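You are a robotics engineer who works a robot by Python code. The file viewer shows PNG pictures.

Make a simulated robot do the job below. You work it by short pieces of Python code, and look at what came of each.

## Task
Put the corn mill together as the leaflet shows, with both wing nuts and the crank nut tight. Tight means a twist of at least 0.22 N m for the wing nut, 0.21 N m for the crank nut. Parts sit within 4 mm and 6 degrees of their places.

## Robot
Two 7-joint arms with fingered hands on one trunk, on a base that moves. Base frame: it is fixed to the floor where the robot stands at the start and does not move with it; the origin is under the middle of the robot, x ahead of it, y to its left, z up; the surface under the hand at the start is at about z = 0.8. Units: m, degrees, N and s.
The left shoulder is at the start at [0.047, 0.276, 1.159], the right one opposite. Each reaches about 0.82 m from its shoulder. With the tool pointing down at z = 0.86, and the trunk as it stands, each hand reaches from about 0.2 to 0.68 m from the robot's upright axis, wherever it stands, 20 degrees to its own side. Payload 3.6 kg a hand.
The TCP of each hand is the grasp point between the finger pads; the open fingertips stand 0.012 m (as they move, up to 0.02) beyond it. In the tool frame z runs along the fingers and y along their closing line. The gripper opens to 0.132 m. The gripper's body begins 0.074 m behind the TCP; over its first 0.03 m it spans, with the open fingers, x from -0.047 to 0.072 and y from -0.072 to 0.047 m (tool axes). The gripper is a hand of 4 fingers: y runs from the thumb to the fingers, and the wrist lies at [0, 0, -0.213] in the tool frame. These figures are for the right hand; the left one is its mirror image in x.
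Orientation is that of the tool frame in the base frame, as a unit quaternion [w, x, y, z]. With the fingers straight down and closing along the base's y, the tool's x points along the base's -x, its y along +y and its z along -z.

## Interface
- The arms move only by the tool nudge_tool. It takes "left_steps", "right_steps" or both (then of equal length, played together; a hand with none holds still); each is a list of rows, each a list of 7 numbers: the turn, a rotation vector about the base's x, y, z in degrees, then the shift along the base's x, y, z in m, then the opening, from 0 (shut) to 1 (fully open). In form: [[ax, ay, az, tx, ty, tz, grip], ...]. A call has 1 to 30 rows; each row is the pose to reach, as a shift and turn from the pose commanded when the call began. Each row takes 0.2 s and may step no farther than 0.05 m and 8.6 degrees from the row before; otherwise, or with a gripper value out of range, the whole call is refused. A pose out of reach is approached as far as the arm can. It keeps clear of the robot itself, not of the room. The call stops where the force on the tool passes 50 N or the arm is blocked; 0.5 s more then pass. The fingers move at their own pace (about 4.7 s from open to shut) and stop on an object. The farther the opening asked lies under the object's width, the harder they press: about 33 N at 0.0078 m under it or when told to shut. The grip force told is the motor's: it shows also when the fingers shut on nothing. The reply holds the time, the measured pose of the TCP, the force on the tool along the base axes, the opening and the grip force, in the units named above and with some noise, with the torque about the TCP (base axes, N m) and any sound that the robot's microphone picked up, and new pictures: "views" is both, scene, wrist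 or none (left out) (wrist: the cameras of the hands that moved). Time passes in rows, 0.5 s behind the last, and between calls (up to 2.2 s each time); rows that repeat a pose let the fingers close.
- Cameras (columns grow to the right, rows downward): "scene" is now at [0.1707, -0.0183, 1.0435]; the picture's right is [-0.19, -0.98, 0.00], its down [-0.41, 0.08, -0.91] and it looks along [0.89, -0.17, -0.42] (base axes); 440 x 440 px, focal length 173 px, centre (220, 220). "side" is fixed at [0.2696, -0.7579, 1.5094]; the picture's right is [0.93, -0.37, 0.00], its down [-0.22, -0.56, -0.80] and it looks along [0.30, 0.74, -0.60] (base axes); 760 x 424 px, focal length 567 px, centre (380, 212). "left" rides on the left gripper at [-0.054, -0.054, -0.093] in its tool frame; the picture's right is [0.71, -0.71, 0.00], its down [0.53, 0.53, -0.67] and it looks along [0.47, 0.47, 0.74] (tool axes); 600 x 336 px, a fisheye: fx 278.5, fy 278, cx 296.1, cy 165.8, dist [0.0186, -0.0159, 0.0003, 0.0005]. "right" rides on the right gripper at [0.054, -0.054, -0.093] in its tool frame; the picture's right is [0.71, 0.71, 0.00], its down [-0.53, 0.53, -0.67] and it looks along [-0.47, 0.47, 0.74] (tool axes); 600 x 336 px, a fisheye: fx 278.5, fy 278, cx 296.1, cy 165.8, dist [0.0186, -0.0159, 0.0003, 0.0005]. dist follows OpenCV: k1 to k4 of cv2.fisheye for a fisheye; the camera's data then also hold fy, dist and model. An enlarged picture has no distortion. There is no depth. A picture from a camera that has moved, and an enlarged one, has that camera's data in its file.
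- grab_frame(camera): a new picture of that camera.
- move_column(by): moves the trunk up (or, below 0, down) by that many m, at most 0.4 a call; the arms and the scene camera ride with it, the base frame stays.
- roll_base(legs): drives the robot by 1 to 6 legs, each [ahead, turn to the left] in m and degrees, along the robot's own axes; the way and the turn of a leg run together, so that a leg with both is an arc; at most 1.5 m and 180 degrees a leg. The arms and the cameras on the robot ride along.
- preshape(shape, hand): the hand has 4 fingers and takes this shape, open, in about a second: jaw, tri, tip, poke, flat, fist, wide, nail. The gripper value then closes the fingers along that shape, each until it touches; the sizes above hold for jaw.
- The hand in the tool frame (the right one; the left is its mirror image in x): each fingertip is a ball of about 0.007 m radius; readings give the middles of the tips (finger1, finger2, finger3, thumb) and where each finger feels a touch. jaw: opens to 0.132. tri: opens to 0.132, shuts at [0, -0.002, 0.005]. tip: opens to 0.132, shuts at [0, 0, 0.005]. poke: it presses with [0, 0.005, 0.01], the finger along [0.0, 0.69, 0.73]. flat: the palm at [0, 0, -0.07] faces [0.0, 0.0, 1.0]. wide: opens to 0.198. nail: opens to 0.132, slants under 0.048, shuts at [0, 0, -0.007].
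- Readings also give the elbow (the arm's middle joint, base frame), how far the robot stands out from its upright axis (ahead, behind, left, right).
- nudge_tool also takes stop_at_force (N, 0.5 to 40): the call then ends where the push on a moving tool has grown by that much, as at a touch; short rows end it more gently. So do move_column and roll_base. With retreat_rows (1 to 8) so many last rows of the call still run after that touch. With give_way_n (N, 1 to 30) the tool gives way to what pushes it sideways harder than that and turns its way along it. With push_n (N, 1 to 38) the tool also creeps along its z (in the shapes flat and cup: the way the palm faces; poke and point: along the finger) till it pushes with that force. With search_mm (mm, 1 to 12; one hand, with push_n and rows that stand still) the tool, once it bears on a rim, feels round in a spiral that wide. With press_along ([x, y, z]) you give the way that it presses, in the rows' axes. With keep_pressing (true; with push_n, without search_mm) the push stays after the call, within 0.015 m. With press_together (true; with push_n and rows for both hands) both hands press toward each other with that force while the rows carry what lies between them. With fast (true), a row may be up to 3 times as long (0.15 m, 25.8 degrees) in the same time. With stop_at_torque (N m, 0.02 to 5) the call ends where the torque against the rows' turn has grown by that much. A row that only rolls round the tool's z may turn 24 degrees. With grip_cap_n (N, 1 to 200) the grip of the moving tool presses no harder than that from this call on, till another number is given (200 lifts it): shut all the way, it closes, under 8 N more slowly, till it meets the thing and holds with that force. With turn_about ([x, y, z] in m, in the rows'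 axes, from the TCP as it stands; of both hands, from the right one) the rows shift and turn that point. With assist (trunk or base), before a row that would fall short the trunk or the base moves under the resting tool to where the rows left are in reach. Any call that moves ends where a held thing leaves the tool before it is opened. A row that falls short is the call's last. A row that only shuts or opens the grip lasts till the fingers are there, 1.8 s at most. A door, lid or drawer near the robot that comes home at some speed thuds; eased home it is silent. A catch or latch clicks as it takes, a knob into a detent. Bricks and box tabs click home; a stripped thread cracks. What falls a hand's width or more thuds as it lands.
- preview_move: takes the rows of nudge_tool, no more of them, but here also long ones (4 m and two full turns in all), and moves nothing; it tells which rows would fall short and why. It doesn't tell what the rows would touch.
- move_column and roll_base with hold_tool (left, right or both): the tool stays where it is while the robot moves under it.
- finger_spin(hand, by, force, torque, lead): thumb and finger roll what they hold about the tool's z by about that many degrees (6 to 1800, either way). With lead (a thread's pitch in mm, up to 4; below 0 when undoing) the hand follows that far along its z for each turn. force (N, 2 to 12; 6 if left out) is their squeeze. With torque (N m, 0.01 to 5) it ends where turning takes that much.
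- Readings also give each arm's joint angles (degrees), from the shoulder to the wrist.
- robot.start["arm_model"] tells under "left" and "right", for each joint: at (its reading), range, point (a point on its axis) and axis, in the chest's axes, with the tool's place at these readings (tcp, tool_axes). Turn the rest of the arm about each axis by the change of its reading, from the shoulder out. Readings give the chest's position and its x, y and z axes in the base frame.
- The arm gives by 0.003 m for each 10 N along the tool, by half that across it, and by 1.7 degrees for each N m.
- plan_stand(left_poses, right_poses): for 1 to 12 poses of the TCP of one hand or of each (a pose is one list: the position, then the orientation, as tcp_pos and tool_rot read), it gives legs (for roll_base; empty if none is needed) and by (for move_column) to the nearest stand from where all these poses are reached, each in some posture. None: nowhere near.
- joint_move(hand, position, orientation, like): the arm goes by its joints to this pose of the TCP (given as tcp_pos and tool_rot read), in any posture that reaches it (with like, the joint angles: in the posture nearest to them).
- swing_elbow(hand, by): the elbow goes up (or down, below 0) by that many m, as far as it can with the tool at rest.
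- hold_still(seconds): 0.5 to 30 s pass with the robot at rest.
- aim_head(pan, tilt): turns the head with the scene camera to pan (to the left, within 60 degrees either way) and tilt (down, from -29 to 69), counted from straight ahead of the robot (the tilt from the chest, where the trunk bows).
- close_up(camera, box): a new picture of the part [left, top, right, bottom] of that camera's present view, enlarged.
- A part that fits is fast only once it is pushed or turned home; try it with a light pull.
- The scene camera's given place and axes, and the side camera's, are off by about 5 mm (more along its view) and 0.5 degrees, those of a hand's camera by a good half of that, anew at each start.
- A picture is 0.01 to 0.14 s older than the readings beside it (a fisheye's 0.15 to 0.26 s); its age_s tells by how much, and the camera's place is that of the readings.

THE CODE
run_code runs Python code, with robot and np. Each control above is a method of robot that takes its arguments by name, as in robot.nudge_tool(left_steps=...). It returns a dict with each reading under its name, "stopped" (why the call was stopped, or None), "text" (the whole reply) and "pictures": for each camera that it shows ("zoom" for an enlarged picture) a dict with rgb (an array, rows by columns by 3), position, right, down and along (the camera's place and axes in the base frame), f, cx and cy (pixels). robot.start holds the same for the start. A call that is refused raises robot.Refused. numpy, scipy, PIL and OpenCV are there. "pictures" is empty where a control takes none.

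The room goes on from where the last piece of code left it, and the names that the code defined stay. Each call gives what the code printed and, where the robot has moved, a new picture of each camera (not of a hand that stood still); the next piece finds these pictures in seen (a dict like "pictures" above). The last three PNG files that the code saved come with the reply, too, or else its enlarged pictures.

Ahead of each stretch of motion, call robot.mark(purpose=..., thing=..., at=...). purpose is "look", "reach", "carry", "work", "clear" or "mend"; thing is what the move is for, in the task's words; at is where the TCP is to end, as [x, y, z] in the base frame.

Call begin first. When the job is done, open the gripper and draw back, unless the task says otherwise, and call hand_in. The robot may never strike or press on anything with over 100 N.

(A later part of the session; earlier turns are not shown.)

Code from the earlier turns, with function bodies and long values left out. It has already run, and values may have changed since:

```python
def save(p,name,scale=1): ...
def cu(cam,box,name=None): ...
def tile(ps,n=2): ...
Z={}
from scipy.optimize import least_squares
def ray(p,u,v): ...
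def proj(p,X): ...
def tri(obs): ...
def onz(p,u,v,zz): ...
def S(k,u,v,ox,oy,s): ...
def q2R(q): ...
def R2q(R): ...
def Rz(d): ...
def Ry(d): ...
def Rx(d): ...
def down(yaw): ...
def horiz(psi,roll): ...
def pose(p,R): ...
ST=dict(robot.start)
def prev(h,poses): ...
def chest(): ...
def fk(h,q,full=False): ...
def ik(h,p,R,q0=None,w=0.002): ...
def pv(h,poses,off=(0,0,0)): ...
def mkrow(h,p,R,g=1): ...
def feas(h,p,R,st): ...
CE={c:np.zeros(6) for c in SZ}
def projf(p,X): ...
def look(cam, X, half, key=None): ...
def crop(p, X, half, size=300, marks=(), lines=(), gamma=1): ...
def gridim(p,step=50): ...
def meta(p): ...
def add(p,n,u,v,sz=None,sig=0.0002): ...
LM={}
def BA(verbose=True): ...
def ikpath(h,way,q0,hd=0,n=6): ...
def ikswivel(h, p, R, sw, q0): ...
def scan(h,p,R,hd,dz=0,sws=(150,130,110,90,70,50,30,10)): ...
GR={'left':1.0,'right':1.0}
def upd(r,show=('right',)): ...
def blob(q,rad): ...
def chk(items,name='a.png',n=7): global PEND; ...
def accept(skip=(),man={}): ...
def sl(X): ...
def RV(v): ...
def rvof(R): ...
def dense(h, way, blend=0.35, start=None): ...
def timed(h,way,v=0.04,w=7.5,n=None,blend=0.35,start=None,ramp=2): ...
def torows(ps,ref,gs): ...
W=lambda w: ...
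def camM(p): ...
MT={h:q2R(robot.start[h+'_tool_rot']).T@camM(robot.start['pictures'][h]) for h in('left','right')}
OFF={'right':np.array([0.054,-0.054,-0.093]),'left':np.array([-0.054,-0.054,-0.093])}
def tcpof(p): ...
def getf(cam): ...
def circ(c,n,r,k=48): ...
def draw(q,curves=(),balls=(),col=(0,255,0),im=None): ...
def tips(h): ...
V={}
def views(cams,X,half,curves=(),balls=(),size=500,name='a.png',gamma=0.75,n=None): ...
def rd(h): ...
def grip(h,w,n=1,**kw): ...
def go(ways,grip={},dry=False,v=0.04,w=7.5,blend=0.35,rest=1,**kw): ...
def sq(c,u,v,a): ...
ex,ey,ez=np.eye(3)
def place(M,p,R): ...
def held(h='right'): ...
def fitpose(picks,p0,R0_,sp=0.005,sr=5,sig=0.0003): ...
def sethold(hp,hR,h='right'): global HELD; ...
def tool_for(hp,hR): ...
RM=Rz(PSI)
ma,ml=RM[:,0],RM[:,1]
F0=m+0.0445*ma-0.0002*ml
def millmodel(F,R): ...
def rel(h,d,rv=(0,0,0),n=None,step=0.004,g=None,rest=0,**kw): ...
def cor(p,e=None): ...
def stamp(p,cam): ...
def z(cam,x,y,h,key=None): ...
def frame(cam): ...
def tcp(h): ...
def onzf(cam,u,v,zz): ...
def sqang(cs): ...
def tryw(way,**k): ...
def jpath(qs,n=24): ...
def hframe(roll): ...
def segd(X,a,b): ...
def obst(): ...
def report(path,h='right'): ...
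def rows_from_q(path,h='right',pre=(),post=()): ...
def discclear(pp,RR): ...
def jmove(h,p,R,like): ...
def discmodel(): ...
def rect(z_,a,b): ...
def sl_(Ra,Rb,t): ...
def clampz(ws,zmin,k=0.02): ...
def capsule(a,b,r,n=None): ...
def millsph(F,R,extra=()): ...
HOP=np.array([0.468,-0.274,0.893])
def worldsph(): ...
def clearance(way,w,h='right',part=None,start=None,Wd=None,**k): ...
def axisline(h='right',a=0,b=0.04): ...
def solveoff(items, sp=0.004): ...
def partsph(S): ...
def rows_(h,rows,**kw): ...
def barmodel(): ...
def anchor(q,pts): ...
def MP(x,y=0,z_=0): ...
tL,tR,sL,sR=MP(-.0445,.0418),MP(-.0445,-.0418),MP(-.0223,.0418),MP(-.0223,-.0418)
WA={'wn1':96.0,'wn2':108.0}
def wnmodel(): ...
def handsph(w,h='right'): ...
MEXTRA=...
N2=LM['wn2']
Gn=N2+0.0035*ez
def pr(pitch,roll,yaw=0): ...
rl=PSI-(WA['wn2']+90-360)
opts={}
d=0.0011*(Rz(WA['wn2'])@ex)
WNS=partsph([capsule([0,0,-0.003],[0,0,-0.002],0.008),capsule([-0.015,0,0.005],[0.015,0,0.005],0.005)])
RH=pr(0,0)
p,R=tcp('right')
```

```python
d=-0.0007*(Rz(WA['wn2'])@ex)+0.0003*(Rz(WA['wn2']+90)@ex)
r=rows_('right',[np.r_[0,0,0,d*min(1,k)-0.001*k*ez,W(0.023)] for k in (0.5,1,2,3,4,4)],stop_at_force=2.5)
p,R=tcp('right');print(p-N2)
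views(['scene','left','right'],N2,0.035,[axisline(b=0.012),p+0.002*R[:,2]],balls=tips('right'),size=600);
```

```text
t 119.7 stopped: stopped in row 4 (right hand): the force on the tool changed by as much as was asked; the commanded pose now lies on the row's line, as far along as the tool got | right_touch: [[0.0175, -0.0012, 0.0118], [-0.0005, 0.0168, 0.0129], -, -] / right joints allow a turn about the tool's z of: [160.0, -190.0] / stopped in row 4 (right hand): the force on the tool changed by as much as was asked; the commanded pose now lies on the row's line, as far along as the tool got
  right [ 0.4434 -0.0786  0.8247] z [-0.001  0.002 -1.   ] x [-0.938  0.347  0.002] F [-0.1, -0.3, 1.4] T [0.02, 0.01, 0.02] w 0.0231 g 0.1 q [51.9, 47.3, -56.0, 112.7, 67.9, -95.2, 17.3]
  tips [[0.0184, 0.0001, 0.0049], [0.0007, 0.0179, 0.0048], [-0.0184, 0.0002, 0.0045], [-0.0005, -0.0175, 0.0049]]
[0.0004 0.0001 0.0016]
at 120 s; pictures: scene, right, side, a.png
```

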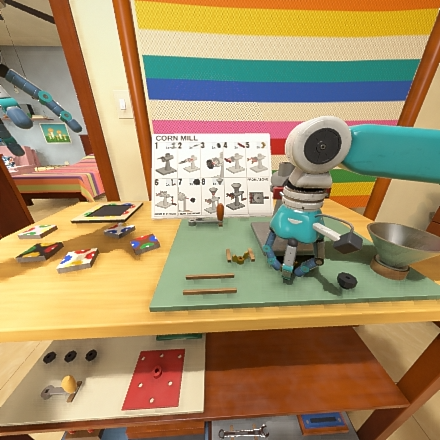

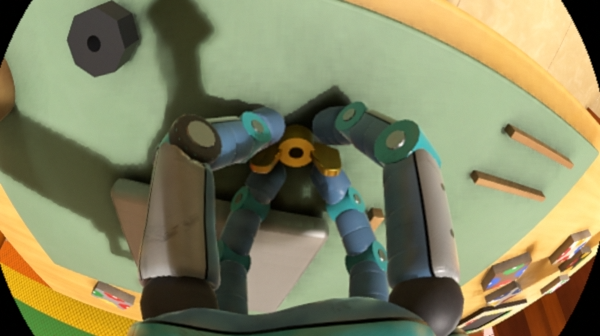

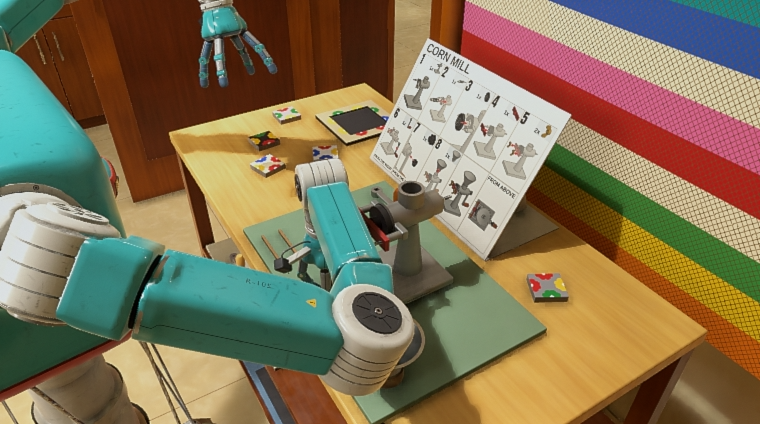

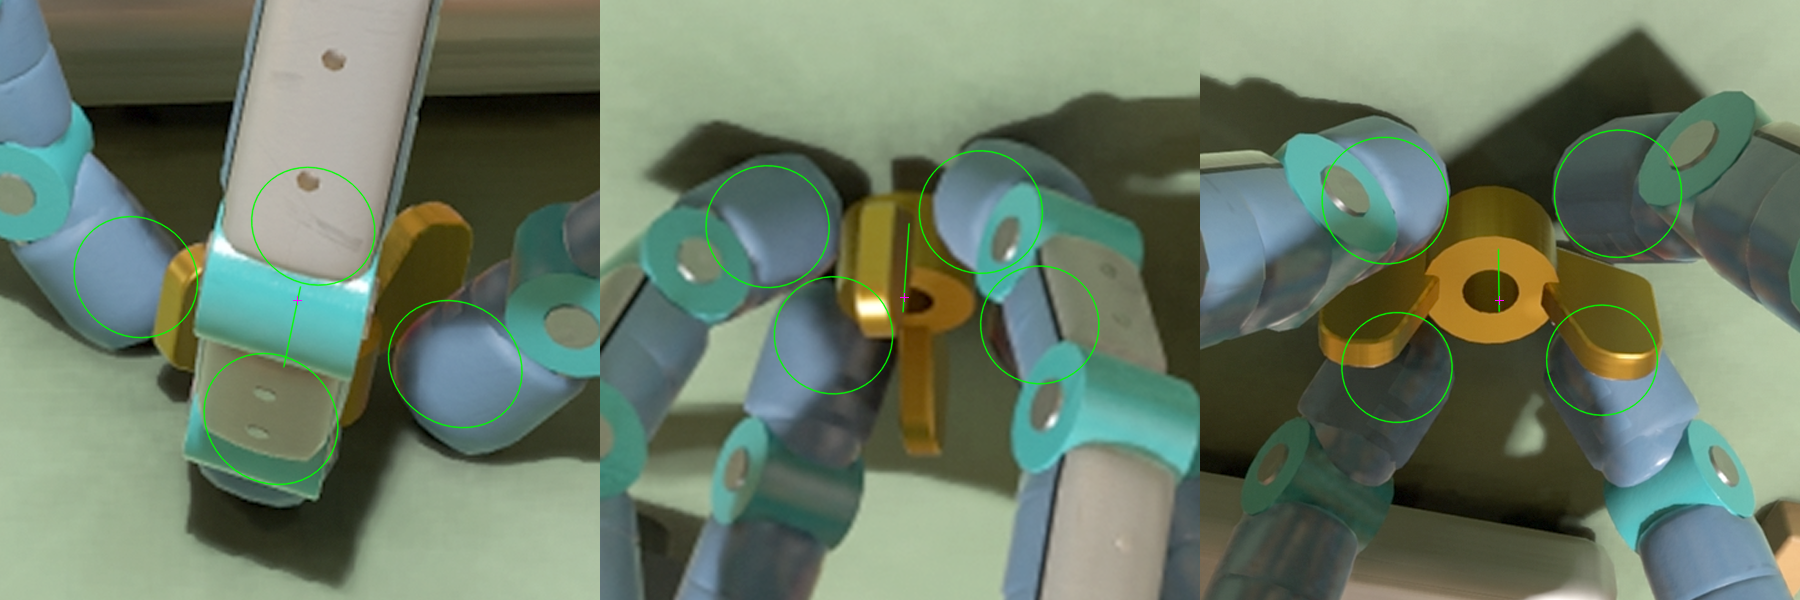

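```python
d=-0.0007*(Rz(WA['wn2'])@ex)+0.0006*(Rz(WA['wn2']+90)@ex)
rows_('right',[np.r_[0,0,0,d,W(0.019)],np.r_[0,0,0,d,W(0.015)],np.r_[0,0,0,d,W(0.011)],np.r_[0,0,0,d,W(0.007)],np.r_[0,0,0,d,W(0.007)],np.r_[0,0,0,d,W(0.007)]])
p,R=tcp('right');sethold(p+0.0025*R[:,2],Rz(WA['wn2']))
views(['scene','left','right'],N2,0.035,place(wnmodel(),*held()),size=600);
```

```text
t 121.3 stopped: None | left_mean force: [-0.08, -0.07, -0.04] / right_mean force: [-0.21, 0.02, -0.15] / right_touch: [[0.0083, 0.0002, 0.0016], [0.0003, 0.0063, 0.0017], [-0.0063, -0.0016, 0.0025], [-0.0001, -0.0086, 0.0017]] / right joints allow a turn about the tool's z of: [160.0, -190.0]
  right [ 0.4423 -0.0791  0.8243] z [-0.002  0.003 -1.   ] x [-0.938  0.347  0.003] F [0.1, -0.2, 0.3] T [0.01, -0.02, -0.02] w 0.0213 g 32.6 q [51.9, 47.5, -55.9, 113.0, 68.0, -95.2, 17.3]
  tips [[0.0102, 0.0001, 0.0018], [0.0002, 0.0099, 0.0015], [-0.0113, -0.0003, 0.0021], [-0.0002, -0.0115, 0.0032]]
at 121 s; pictures: scene, side, a.png
```

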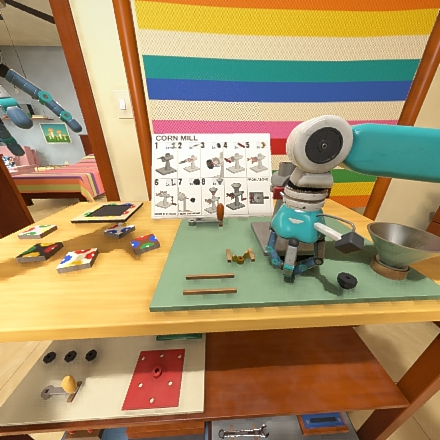

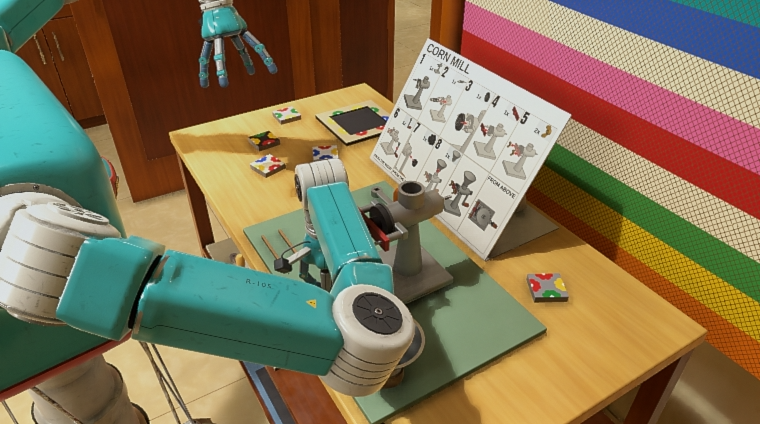

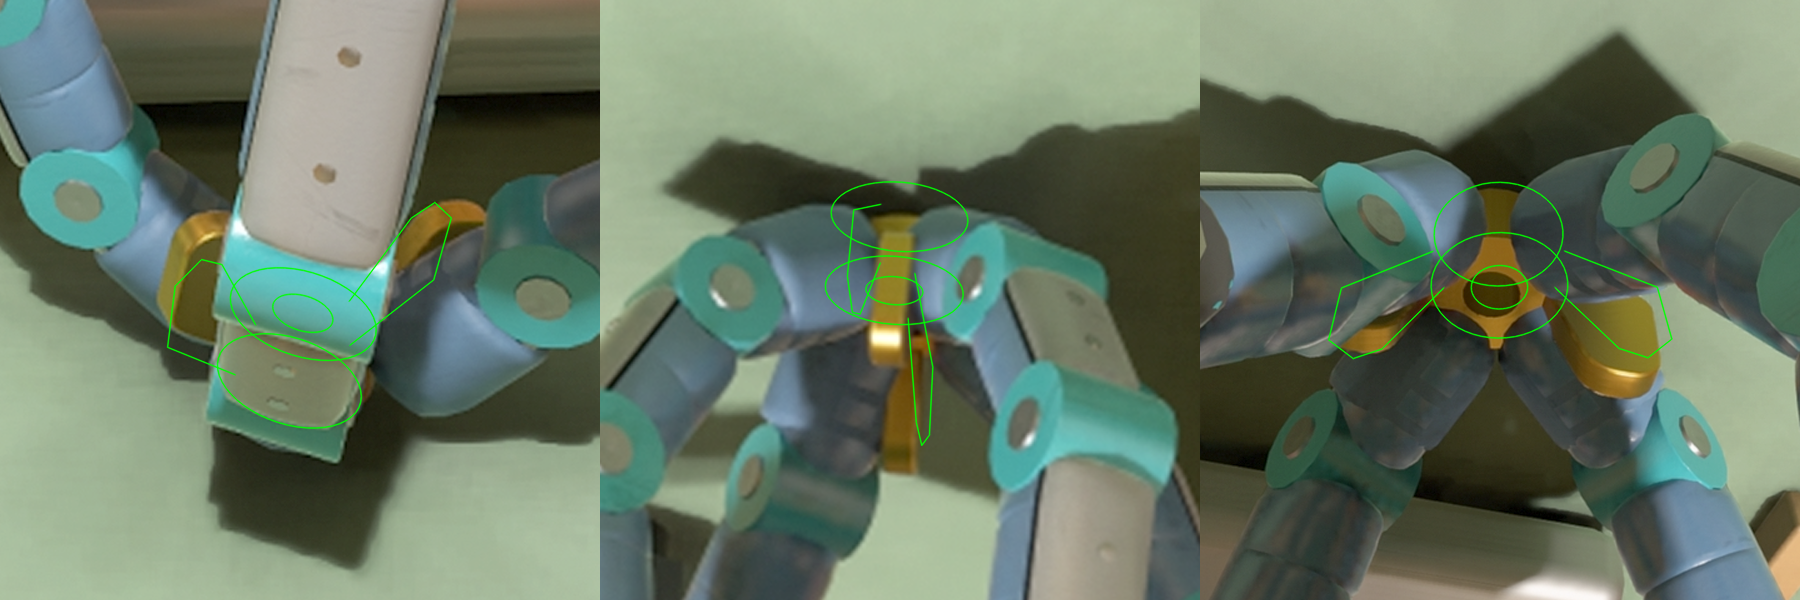

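```python
sethold(p+0.0*R[:,2],Rz(WA['wn2']-7))
WNS=partsph([capsule([0,0,-0.003],[0,0,-0.002],0.008),capsule([-0.015,0,0.005],[0.015,0,0.005],0.005)])
for nm,tgt,r1,r2,zz,re in(('R1',tR,0.8,0.4,0.885,0),('R2',tR,0.95,0.65,0.885,10),('R3',tR,0.6,0.15,0.875,0)):
    P1=tgt-(0.010+0.007)*ma
    opts[nm]=[(p+[-0.001,0,0.012],R),(p+[-0.02,-0.012,0.04],pr(82,rl*r1)),(np.array([0.465,-0.135,zz]),pr(35,rl*r2)),(P1,pr(0,re))]
    print(nm,min(clearance(opts[nm],0.016,part=WNS)));go({'right':opts[nm]},dry=True,w=8.3)
```

```text
clear [10, 8, 10, 14, 20, 24, 28, 31, 34, 36, 36, 37, 38, 38, 39, 39, 40, 40, 37, 35, 32, 30, 28, 26, 25, 24, 22, 20, 17, 16, 15, 15, 13, 11, 9, 8, 7, 7, 5, 5] zmin 0.818
R1 5
25 rows: every row is in reach
clear [10, 10, 24, 31, 35, 34, 33, 31, 30, 28, 27, 26, 26, 26, 26, 26, 27, 28, 28, 29, 29, 26, 22, 18, 16, 14, 12, 12, 10, 9, 7, 6, 6, 6, 7, 6, 5, 5] zmin 0.818
R2 5
24 rows: every row is in reach
clear [10, 8, 7, 8, 11, 13, 15, 19, 21, 23, 26, 28, 30, 32, 34, 37, 39, 42, 40, 39, 37, 35, 33, 32, 31, 30, 29, 29, 29, 28, 28, 29, 29, 27, 23, 20, 16, 10, 7, 6, 5] zmin 0.818
R3 5
26 rows: every row is in reach
at 121 s; pictures: scene, side
```

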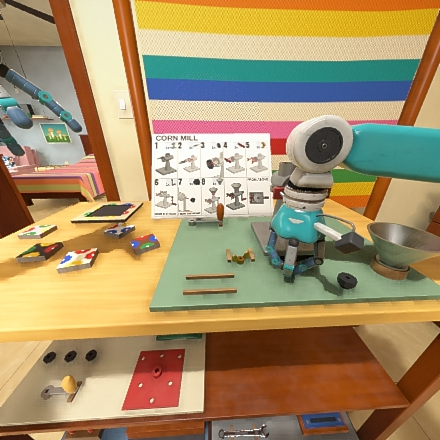

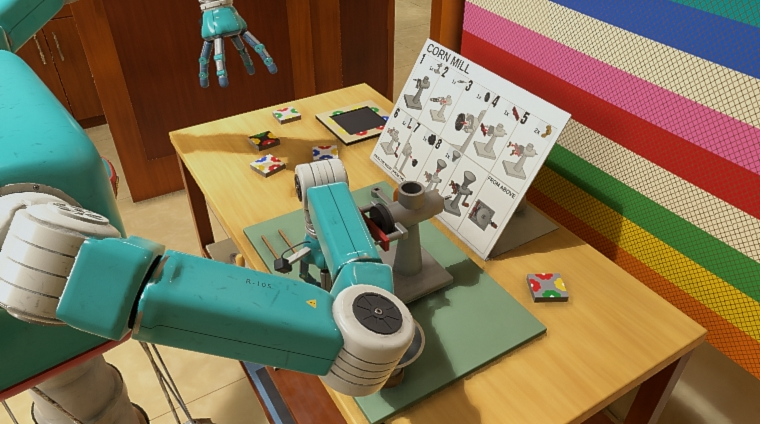

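```python
WEXTRA=[capsule([0.643,0.075,0.83],[0.643,0.075,0.868],0.011),capsule(LM['cn']-0.01*ez,LM['cn']-0.009*ez,0.018)]
c=clearance(opts['R1'],0.016,part=WNS)
robot.mark(purpose='carry',thing='wing nut',at=(tR-0.01*ma).tolist())
go({'right':opts['R1']},w=8.3,rest=2)
print(RM.T@(held()[0]-tR),ST['right_fingertips'])
def wnmodel():
    M=[circ(0*ez,ez,0.008),circ(-0.010*ez,ez,0.008),circ(0*ez,ez,0.0033)]
    prof=np.array([[0.0065,0],[0.013,0.0105],[0.016,0.012],[0.019,0.009],[0.0185,0.0],[0.008,-0.007]])
    for s in(1,-1): M.append(np.c_[s*prof[:,0],np.zeros(6),prof[:,1]])
    return M
views(['scene','left','right','side'],tR-0.01*ma,0.035,place(wnmodel(),*held())+millmodel(F0,RM),size=700,gamma=0.7);
```

```text
clear [10, 8, 10, 14, 20, 24, 28, 31, 34, 36, 36, 37, 38, 36, 33, 31, 29, 29, 29, 30, 32, 30, 28, 26, 25, 24, 22, 20, 17, 16, 15, 15, 13, 11, 9, 8, 7, 7, 5, 5] zmin 0.818
t 127.9 stopped: None | left_mean force: [-0.03, -0.12, -0.02] / right_mean force: [0.13, -0.18, -0.4] / right_touch: [[0.0079, 0.0009, 0.0023], [0.0003, 0.007, 0.0017], [-0.007, -0.0013, 0.0016], [-0.0005, -0.0092, 0.0021]] / right joints allow a turn about the tool's z of: [340.0, -60.0]
  right [ 0.4821 -0.1451  0.9526] z [ 0.986  0.164 -0.003] x [ 0.119 -0.697  0.707] F [0.0, 1.2, -0.2] T [0.0, -0.02, -0.01] w 0.0213 g 32.8 q [30.4, 60.0, -72.1, 141.5, -47.1, -94.5, -131.9]
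  miss [-0.9  0.9 -0.4] [-0.04  0.19  0.36]
[-0.0177  0.0011 -0.0004] [[0.0102, 0.0001, 0.0018], [-0.0005, 0.0095, 0.0017], [-0.0113, -0.0003, 0.0021], [0.0004, -0.012, 0.0018]]
at 128 s; pictures: scene, right, side, a.png
```

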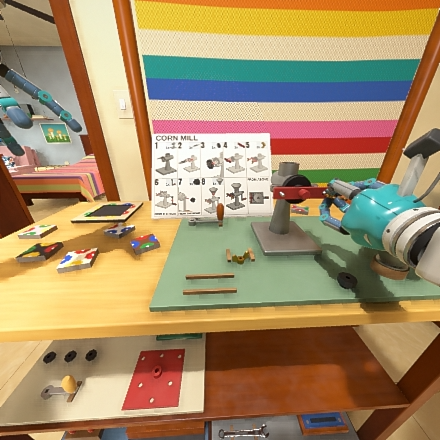

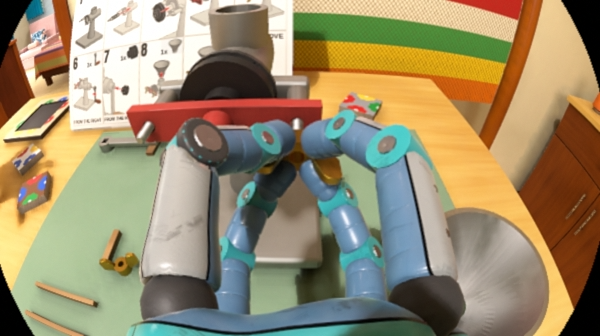

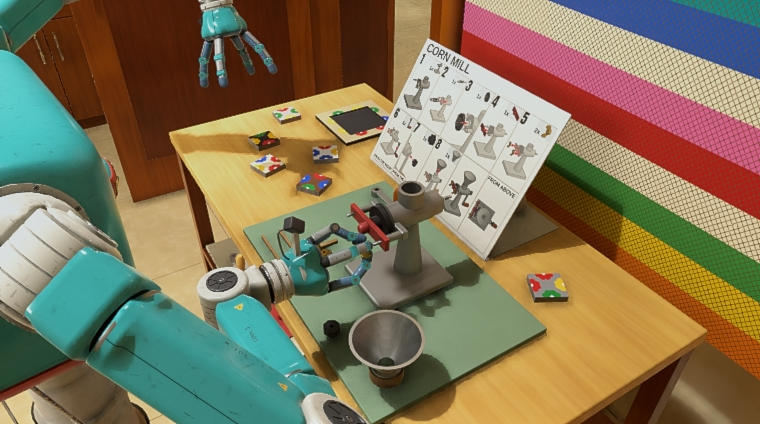

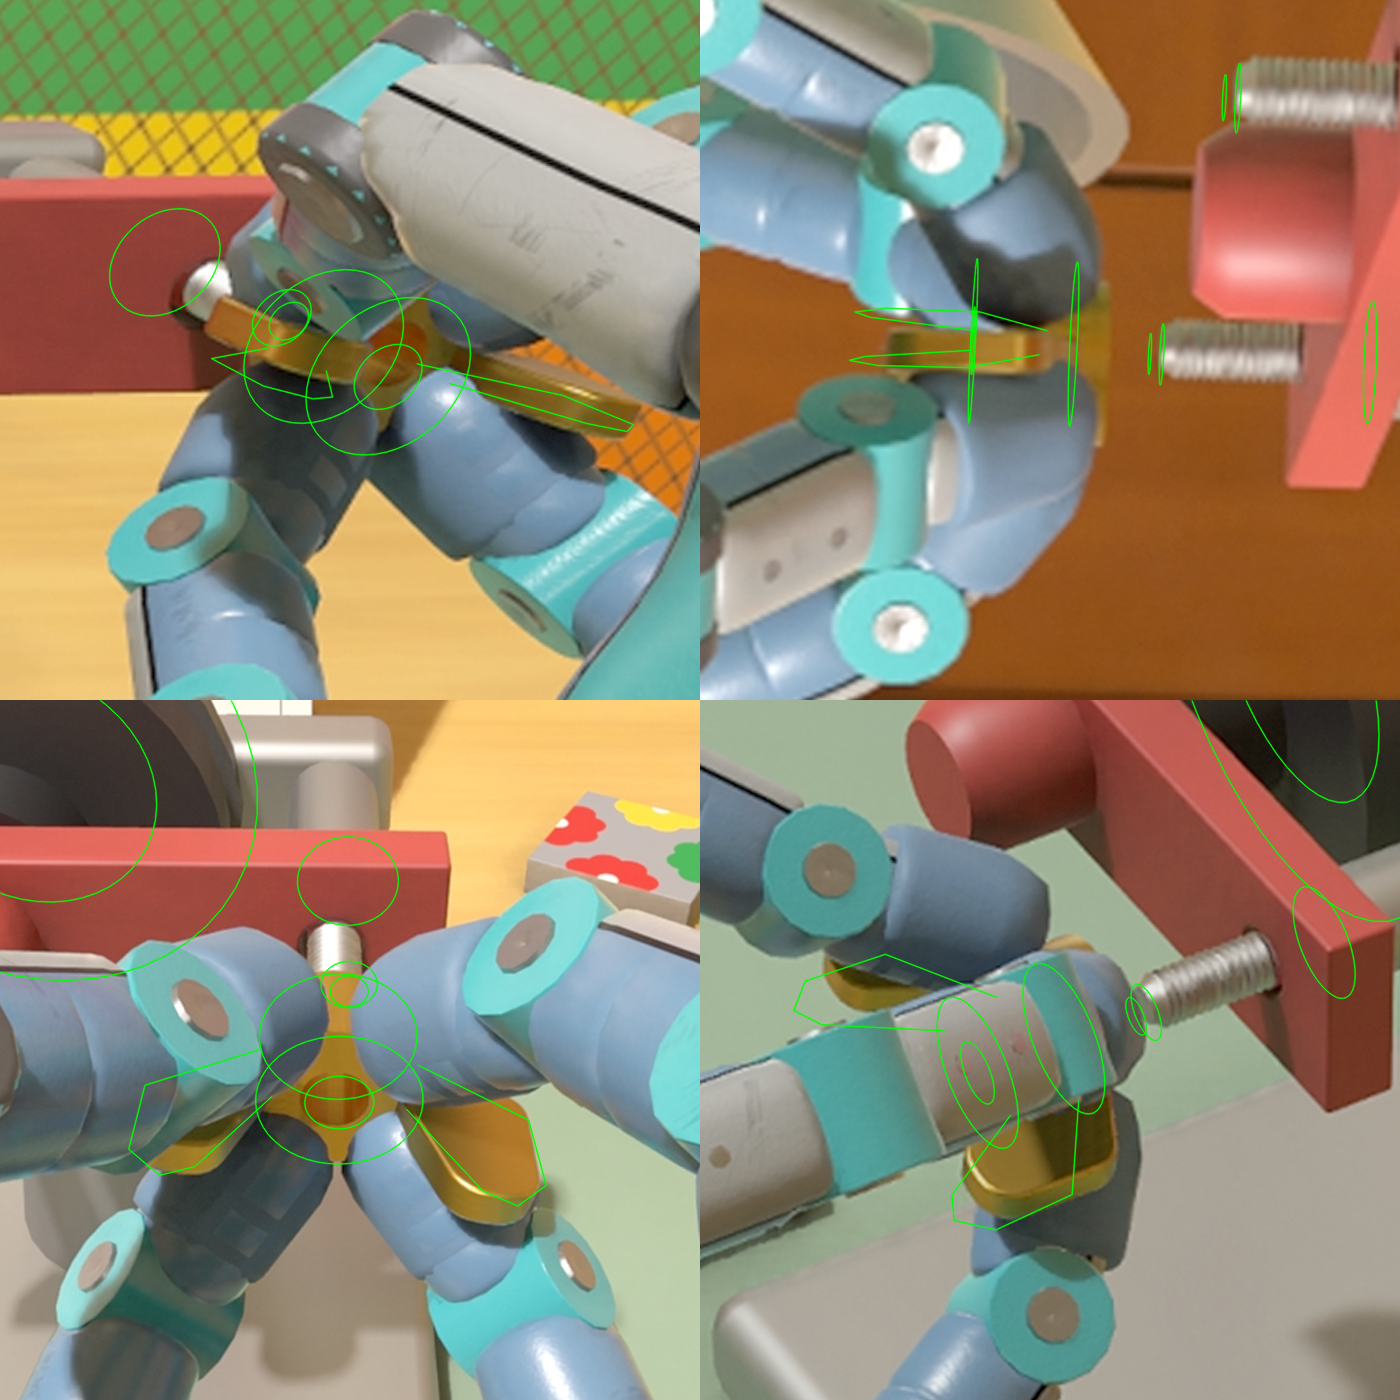

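```python
p,R=tcp('right')
rows=[np.r_[0,0,0,-0.0016*ez*min(1,k/2)+min(k,3)*0.0015*ma,GR['right']] for k in range(1,10)]
r=rows_('right',rows,push_n=3,press_along=ma.tolist())
print(RM.T@(tcp('right')[0]-p))
views(['left','right','side'],tR,0.025,size=550,gamma=0.7);
```

```text
t 130.2 stopped: None | left_mean force: [0.05, -0.06, -0.1] / right_mean force: [-0.03, -0.04, -0.31] / right_touch: [[0.0077, 0.0006, 0.0017], [-0.0001, 0.0072, 0.0019], [-0.008, -0.0008, 0.0015], [0.001, -0.009, 0.0023]] / right joints allow a turn about the tool's z of: [330.0, -70.0]
  right [ 0.4974 -0.1432  0.9522] z [ 0.987  0.161 -0.003] x [ 0.116 -0.697  0.707] F [-0.3, -0.7, -1.0] T [0.0, -0.02, 0.0] w 0.0212 g 33.0 q [31.4, 60.1, -71.0, 139.4, -45.3, -92.7, -130.9]
  tips [[0.0102, 0.0001, 0.0018], [-0.0005, 0.0095, 0.0017], [-0.0113, -0.0003, 0.0021], [0.0004, -0.012, 0.0018]]
[ 0.0154 -0.0006 -0.0004]
at 130 s; pictures: scene, right, side, a.png
```

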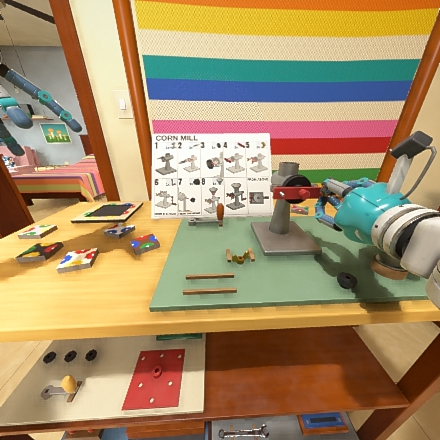

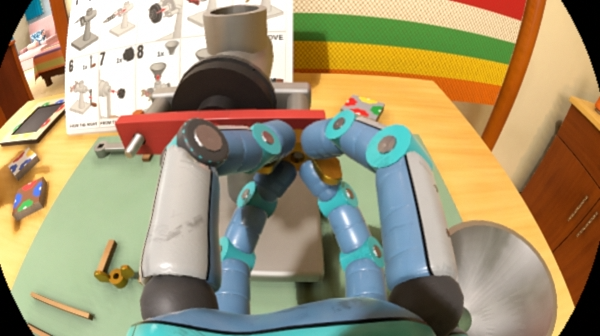

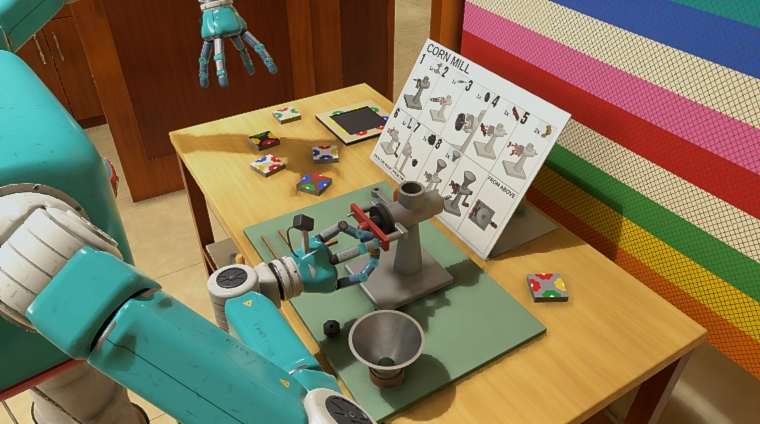

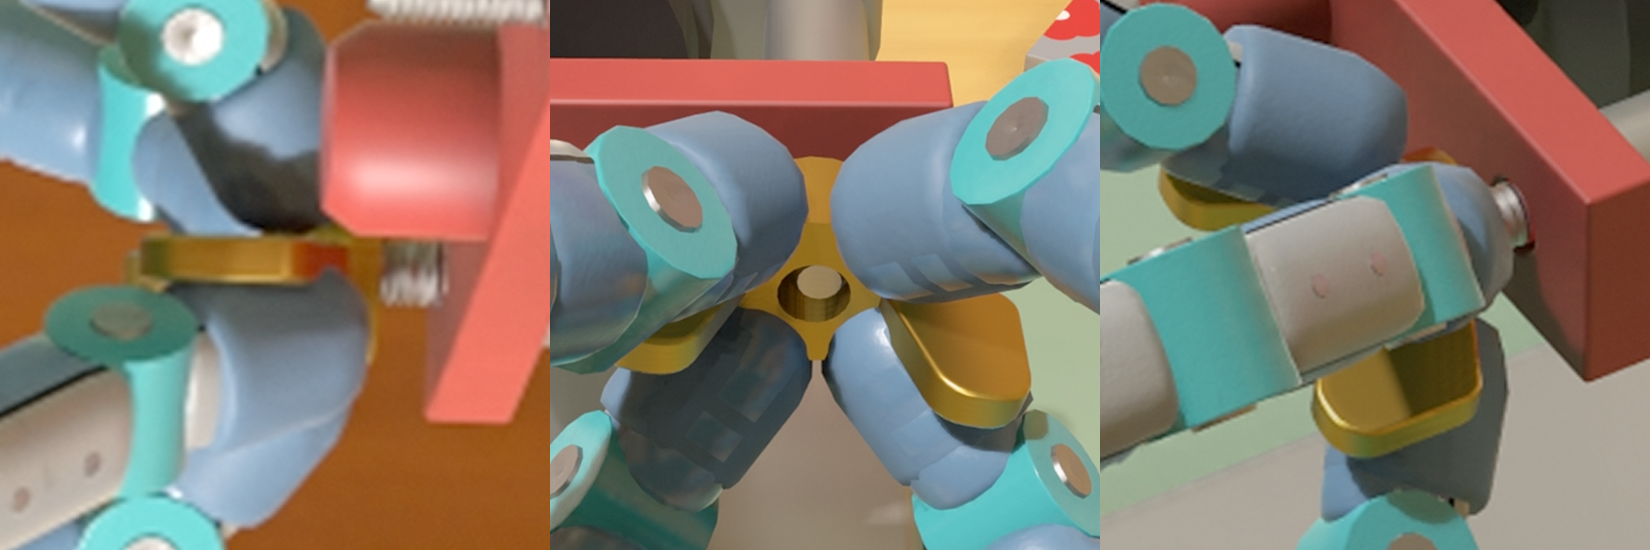

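```python
robot.mark(purpose='work',thing='wing nut',at=(tR+0.003*ma).tolist())
p,R=tcp('right')
r=rows_('right',[np.r_[0,0,0,-0.0003*ml,GR['right']]]*5,push_n=3,press_along=ma.tolist())
print(RM.T@(tcp('right')[0]-p))
views(['left','right','side'],tR+0.005*ma,0.025,size=550,gamma=0.7);
```

```text
t 131.7 stopped: None | left_mean force: [-0.01, -0.1, -0.14] / right_mean force: [-1.59, -0.66, -1.34] / right_touch: [[0.0084, 0.0016, 0.0023], [0.0008, 0.0076, 0.0014], [-0.0085, -0.0013, 0.0028], [-0.0001, -0.0093, 0.0017]] / right joints allow a turn about the tool's z of: [330.0, -70.0]
  right [ 0.4996 -0.1435  0.9516] z [ 0.987  0.163 -0.002] x [ 0.116 -0.697  0.708] F [-2.3, -1.9, -3.0] T [-0.02, 0.0, -0.01] w 0.0211 g 33.0 q [31.5, 60.2, -70.8, 139.0, -44.9, -92.3, -130.6]
  tips [[0.0102, 0.0001, 0.0018], [-0.0005, 0.0095, 0.0017], [-0.0113, -0.0003, 0.0021], [0.0004, -0.012, 0.0018]]
[ 0.0021 -0.0006 -0.0006]
at 132 s; pictures: scene, side, a.png
```

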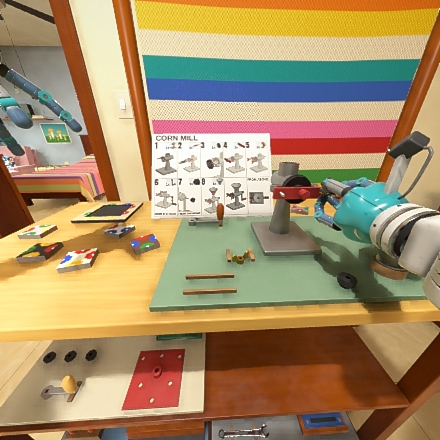

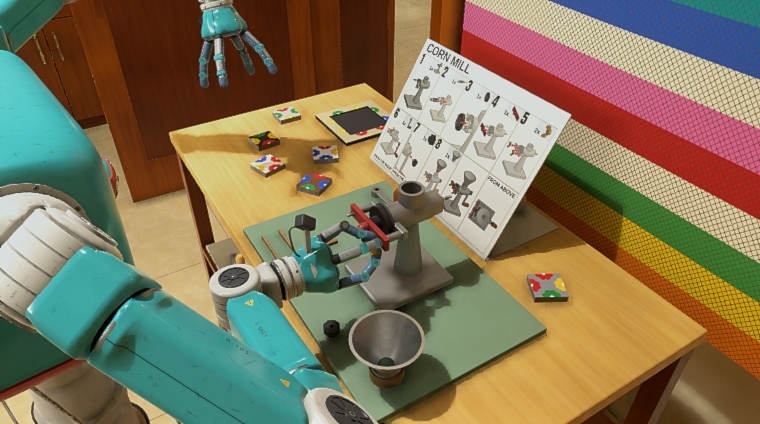

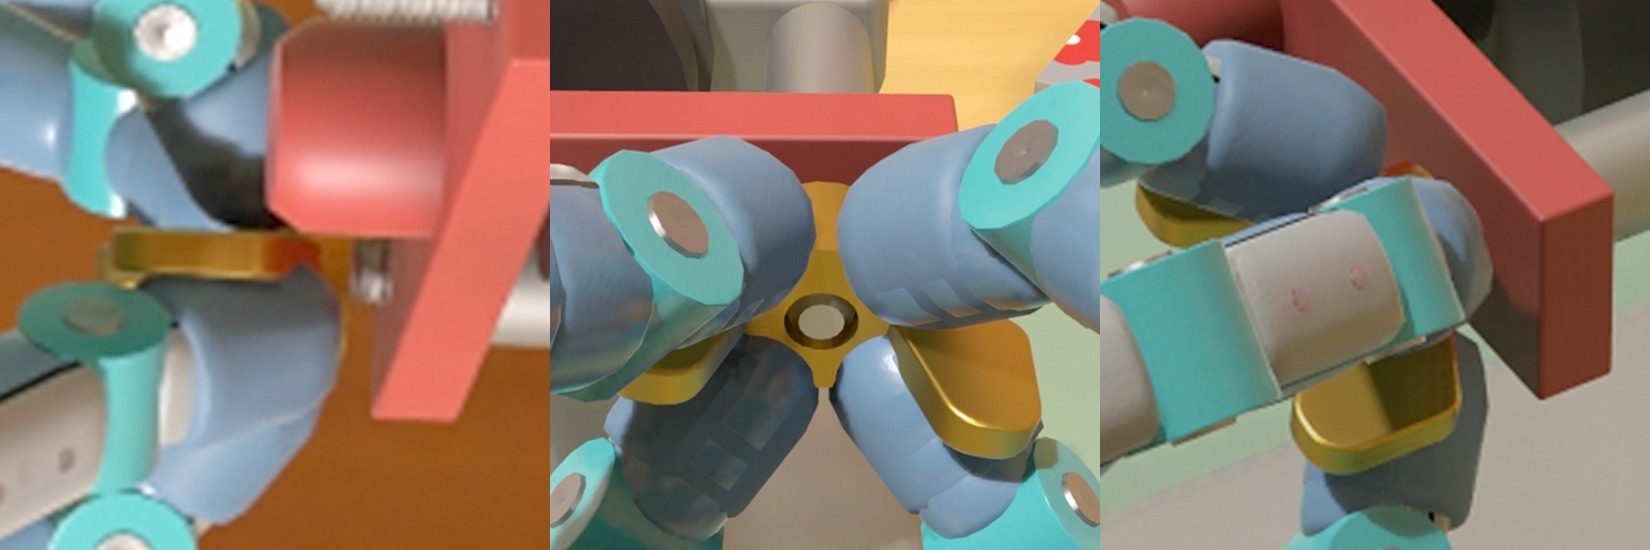

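```python
p,R=tcp('right')
def rollway(h,deg,st=30):
    p,R=tcp(h);n=int(np.ceil(abs(deg)/st));return [(p,R@Rz(deg*k/n)) for k in range(1,n+1)]
MX=list(MEXTRA)
Wd=np.vstack([np.c_[circ(HOP,ez,0.05,48),np.full(49,0.002)]]+WEXTRA)
clearance(rollway('right',330),0.012,Wd=Wd)
def hopmodel(): return [circ(0*ez,ez,0.052),circ(0*ez,ez,0.048)]
cam=p+R@OFF['right']
ims=views(['scene','side'],HOP-0.03*ez,0.07,place(hopmodel(),HOP,np.eye(3)),size=600,name=None);VH=dict(V)
ims+=views(['side'],cam,0.06,[circ(cam,cor(getf('side'))['along'],0.02),np.array([cam,cam+0.03*ez]),np.array([cam,cam+0.03*ma])],size=600,name=None)
save(tile(ims,3),'a.png')
```

```text
clear [41, 41, 43, 45, 47, 49, 49, 49, 49, 49, 49, 49, 46, 44, 42, 41, 40, 40, 39, 33, 26, 20, 14, 9, 6, 4, 5, 8, 11, 15, 20, 24, 19, 15, 12, 10, 10, 12, 15, 20, 25, 31, 37, 44, 49, 49, 49, 49, 47, 45, 43, 41, 40, 40, 40, 41, 42, 43, 45, 48, 49, 49, 49, 49, 49, 49, 48, 46, 46] zmin 0.848
at 132 s; pictures: a.png
```

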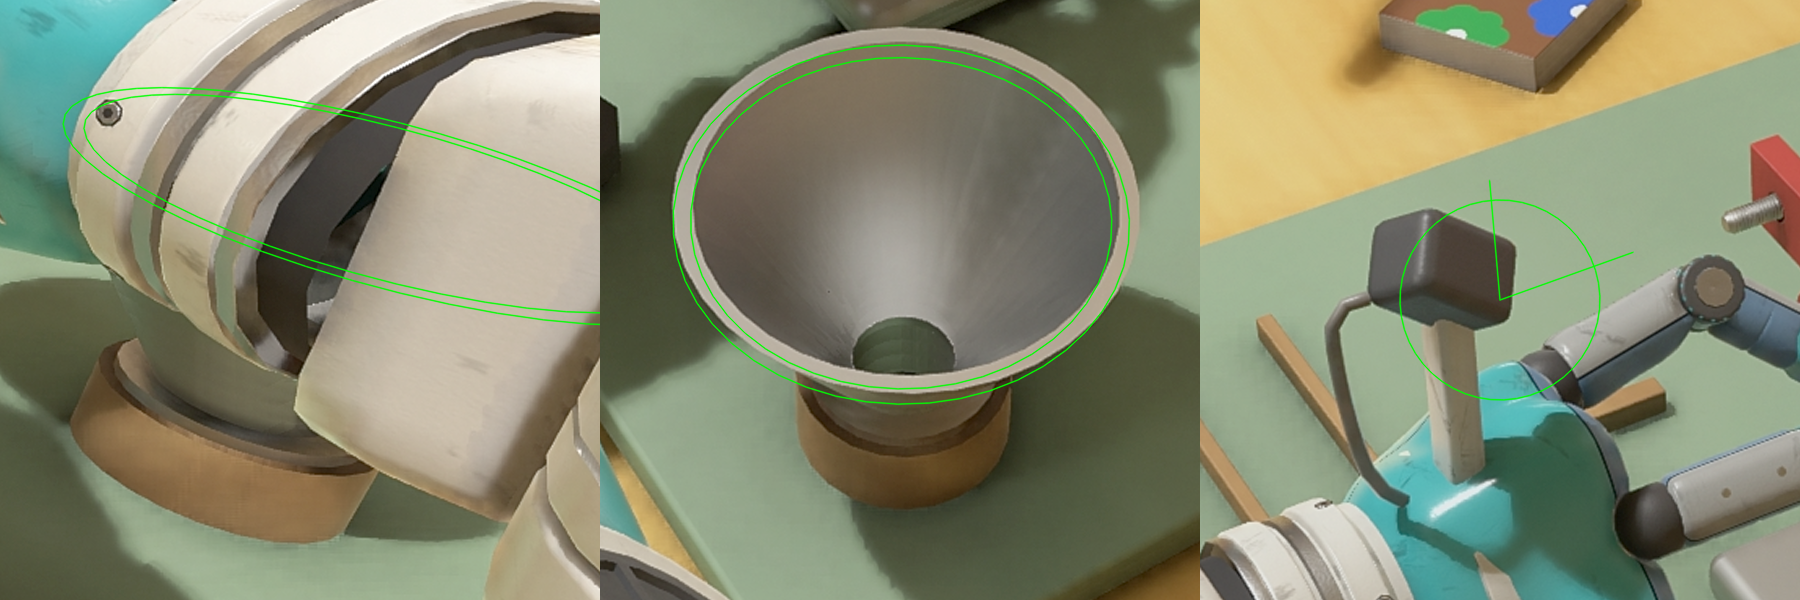

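```python
Z['s_hopper']['cam']='scene'
def fitcircle(obs,c0,r0,n=ez):
    def f(x):
        out=[]
        for q,pts in obs:
            c=cor(q);uv=proj(c,circ(x[:3],n,x[3],720));k=((x[:3]-c['position'])@c['along'])/c['f'];m=uv.mean(0)
            for pt in pts:
                pt=np.array(pt,float);i=np.argmin(np.linalg.norm(uv[:-1]-pt,axis=1));t=uv[i+1]-uv[i];t/=np.linalg.norm(t)
                out.append((t[0]*(pt-uv[i])[1]-t[1]*(pt-uv[i])[0])*k*1000)
        return out
    s=least_squares(f,np.r_[c0,r0],x_scale=0.001,diff_step=1e-4);print(s.x,np.round(s.fun,1));return s.x
x=fitcircle([(VH['side'],[(73,207),(541,207),(307,27),(307,390)]),(Z['s_hopper'],[(101/1.5,135/1.5),(596/1.5,215/1.5),(265/1.5,87/1.5),(450/1.5,271/1.5)])],HOP,0.053)
HOP=x[:3];HR=x[3]
_hs=handsph
def handsph(w,h='right'):
    S=_hs(w,h);S=S[S[:,3]!=0.02];al=MT[h][:,2]
    return np.vstack([S,capsule(OFF[h]-0.007*al,OFF[h]-0.017*al,0.0155)])
def worldsph(): return np.vstack([millsph(F0,RM,MEXTRA),np.c_[circ(HOP,ez,HR-0.002,48),np.full(49,0.002)]]+WEXTRA)
Wd=np.vstack([np.c_[circ(HOP,ez,HR-0.002,48),np.full(49,0.002)]]+WEXTRA)
c=clearance(rollway('right',330),0.012,Wd=Wd)
def rollrows(h,deg,g=None,step=22,axis=None):
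    ax=tcp(h)[1][:,2] if axis is None else axis;g=GR[h] if g is None else g
    n=int(np.ceil(abs(deg)/step))+1;sp=np.minimum(1,np.minimum(np.arange(1,n+1),np.arange(n,0,-1))/2);a=np.cumsum(sp)/sp.sum()*deg
    return [[float(x) for x in np.r_[ax*k,0,0,0,g]] for k in a]
rows=rollrows('right',300)
t=robot.preview_move(right_steps=rows)['text'];print(t)
if min(c)>6 and t.startswith('every'):
    r=rows_('right',rows,push_n=2.5,stop_at_torque=0.15)
    print(RM.T@(tcp('right')[0]-p))
views(['left','right','side'],tR+0.005*ma,0.025,size=550,gamma=0.7);
```

```text
[ 0.4703 -0.2712  0.8938  0.0532] [-0.1  0.5  0.3 -0.8 -0.5  0.3 -0.5  0.5]
clear [37, 37, 39, 41, 43, 46, 46, 47, 46, 46, 47, 46, 43, 41, 39, 37, 36, 36, 36, 36, 29, 23, 17, 12, 8, 7, 7, 10, 14, 18, 24, 27, 22, 18, 14, 13, 13, 15, 18, 23, 28, 35, 42, 47, 47, 46, 46, 47, 45, 42, 40, 38, 37, 36, 36, 37, 38, 39, 41, 44, 46, 47, 47, 46, 46, 47, 45, 43, 43] zmin 0.849
every row is in reach
right fingertips at the last pose, as now bent (base frame): [[0.505, -0.14, 0.962], [0.507, -0.152, 0.954], [0.506, -0.146, 0.941], [0.503, -0.131, 0.948]]
t 135.4 stopped: None | right_touch: [[0.0073, 0.0003, 0.0022], [-0.0003, 0.0069, 0.0024], [-0.007, -0.0013, 0.0024], [0.0001, -0.0096, 0.0024]] / right joints allow a turn about the tool's z of: [0.0, -360.0]
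  right [ 0.5    -0.1436  0.9529] z [ 0.987  0.159 -0.002] x [-0.039  0.255  0.966] F [-1.8, 3.7, 0.6] T [-0.08, -0.01, 0.04] w 0.0212 g 32.9 q [-16.4, -8.7, -8.8, 136.7, -20.4, -30.2, 82.7]
  tips [[0.0102, 0.0001, 0.0018], [-0.0005, 0.0095, 0.0017], [-0.0113, -0.0003, 0.0021], [0.0004, -0.012, 0.0018]]
[ 0.0004 -0.0002  0.0013]
at 135 s; pictures: scene, right, side, a.png
```

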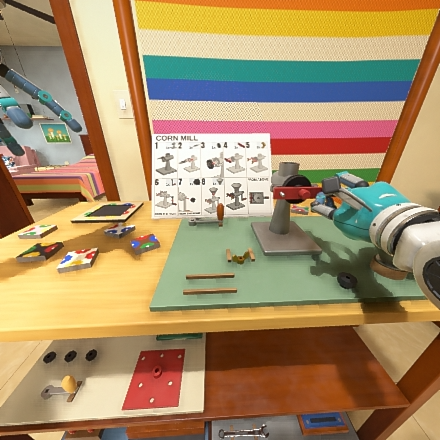

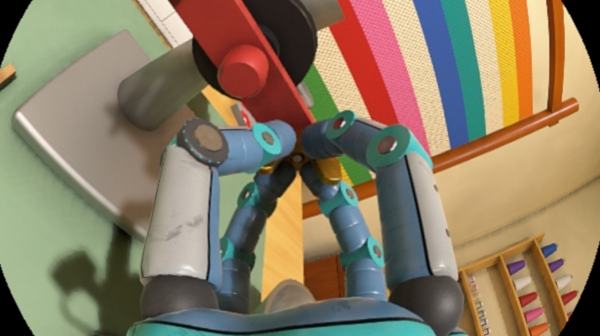

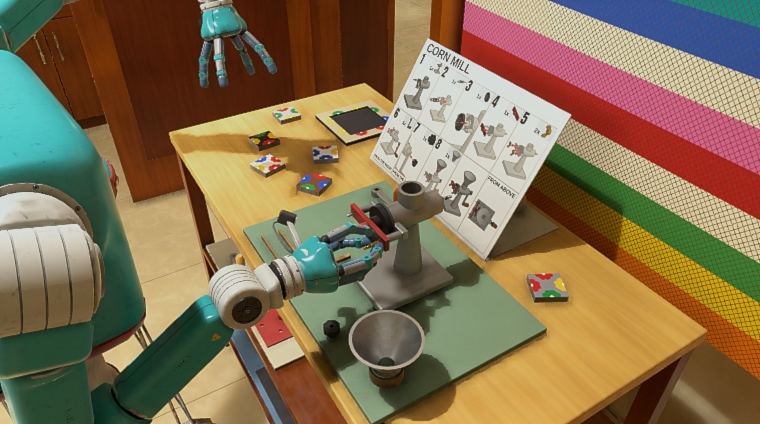

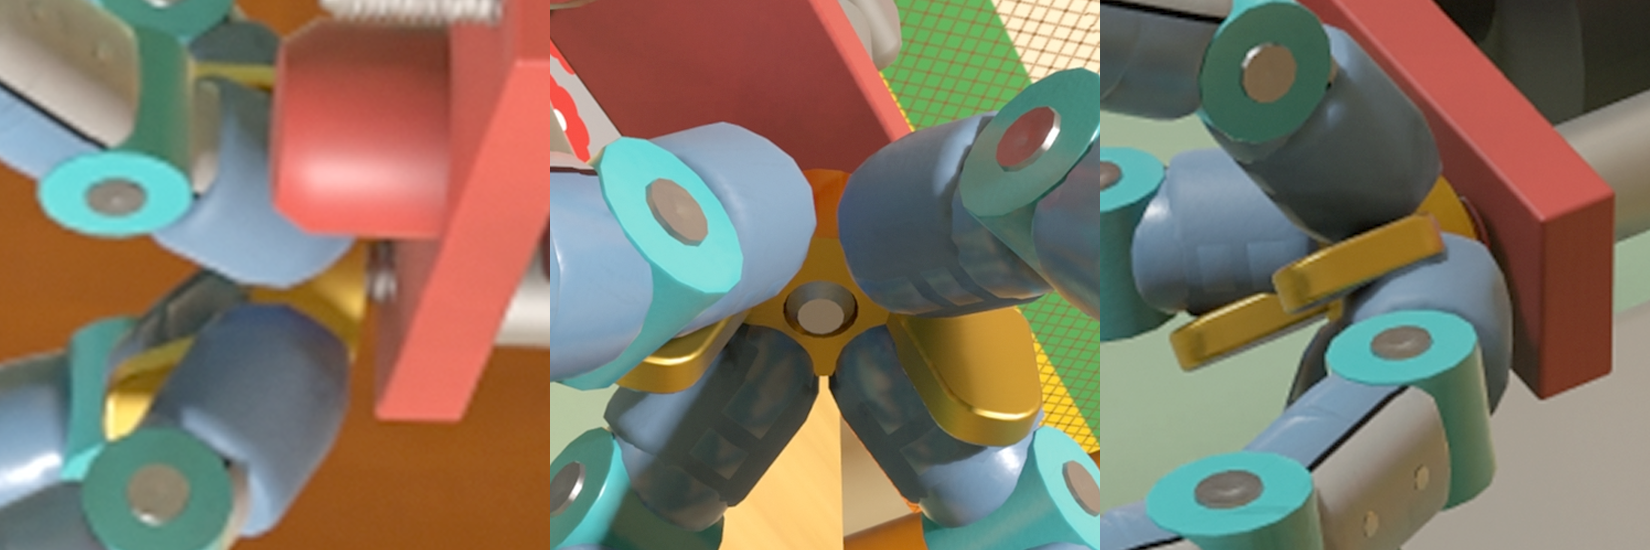

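```python
def windback(h,deg,out,inn,g,first=False,side=(0,0,0)):
    ax=tcp(h)[1][:,2];side=np.array(side,float)
    rows=[np.r_[0,0,0,0,0,0,W(g)]] if first else []
    rows+=[np.r_[0,0,0,-ax*out*k,W(g)] for k in(0.4,0.85,1)]
    rr=rollrows(h,deg,W(g),23.5);rows+=[np.r_[r[:3],-ax*out,W(g)] for r in rr]
    rows+=[np.r_[rr[-1][:3],-ax*(out-inn*k)+side,W(g)] for k in(0.15,0.6,1,1)]
    rows=[[float(x) for x in r] for r in rows]
    t=robot.preview_move(**{h+'_steps':rows})['text']
    if not t.startswith('every'): print(t);return None
    return rows_(h,rows)
grip('right',0.030)
r=windback('right',-352,0.024,0.015,0.023,side=0.0005*ml)
views(['left','right','side'],tR+0.0*ma,0.03,size=550,gamma=0.7);
```

```text
t 136.9 stopped: None | left_mean force: [-0.21, -0.25, -0.11] / right_mean force: [-1.8, 2.58, 0.9] / right_touch: [-, -, -, [-0.0057, -0.0127, 0.0025]] / right joints allow a turn about the tool's z of: [0.0, -360.0]
  right [ 0.502  -0.144   0.9521] z [ 0.988  0.157 -0.002] x [-0.038  0.255  0.966] F [-0.3, -0.3, 1.3] T [0.01, -0.03, 0.0] w 0.0287 g 0.1 q [-16.3, -8.8, -8.7, 136.6, -20.3, -30.2, 82.5]
  tips [[0.0151, 0.0002, 0.003], [0.0004, 0.0143, 0.0021], [-0.0131, 0.0, 0.0015], [0.0003, -0.0158, 0.0017]]
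t 141.6 stopped: None | right joints allow a turn about the tool's z of: [360.0, -10.0]
  right [ 0.493  -0.1447  0.9524] z [0.987 0.159 0.001] x [-0.021  0.122  0.992] F [0.1, 0.6, 0.0] T [0.01, 0.02, -0.03] w 0.0229 g 0.0 q [50.3, 62.0, -92.9, 140.0, -41.5, -104.4, -171.5]
  tips [[0.0177, 0.0, 0.0054], [0.0003, 0.0175, 0.0055], [-0.0189, 0.0001, 0.0053], [0.0008, -0.0182, 0.0039]]
at 142 s; pictures: scene, right, side, a.png
```

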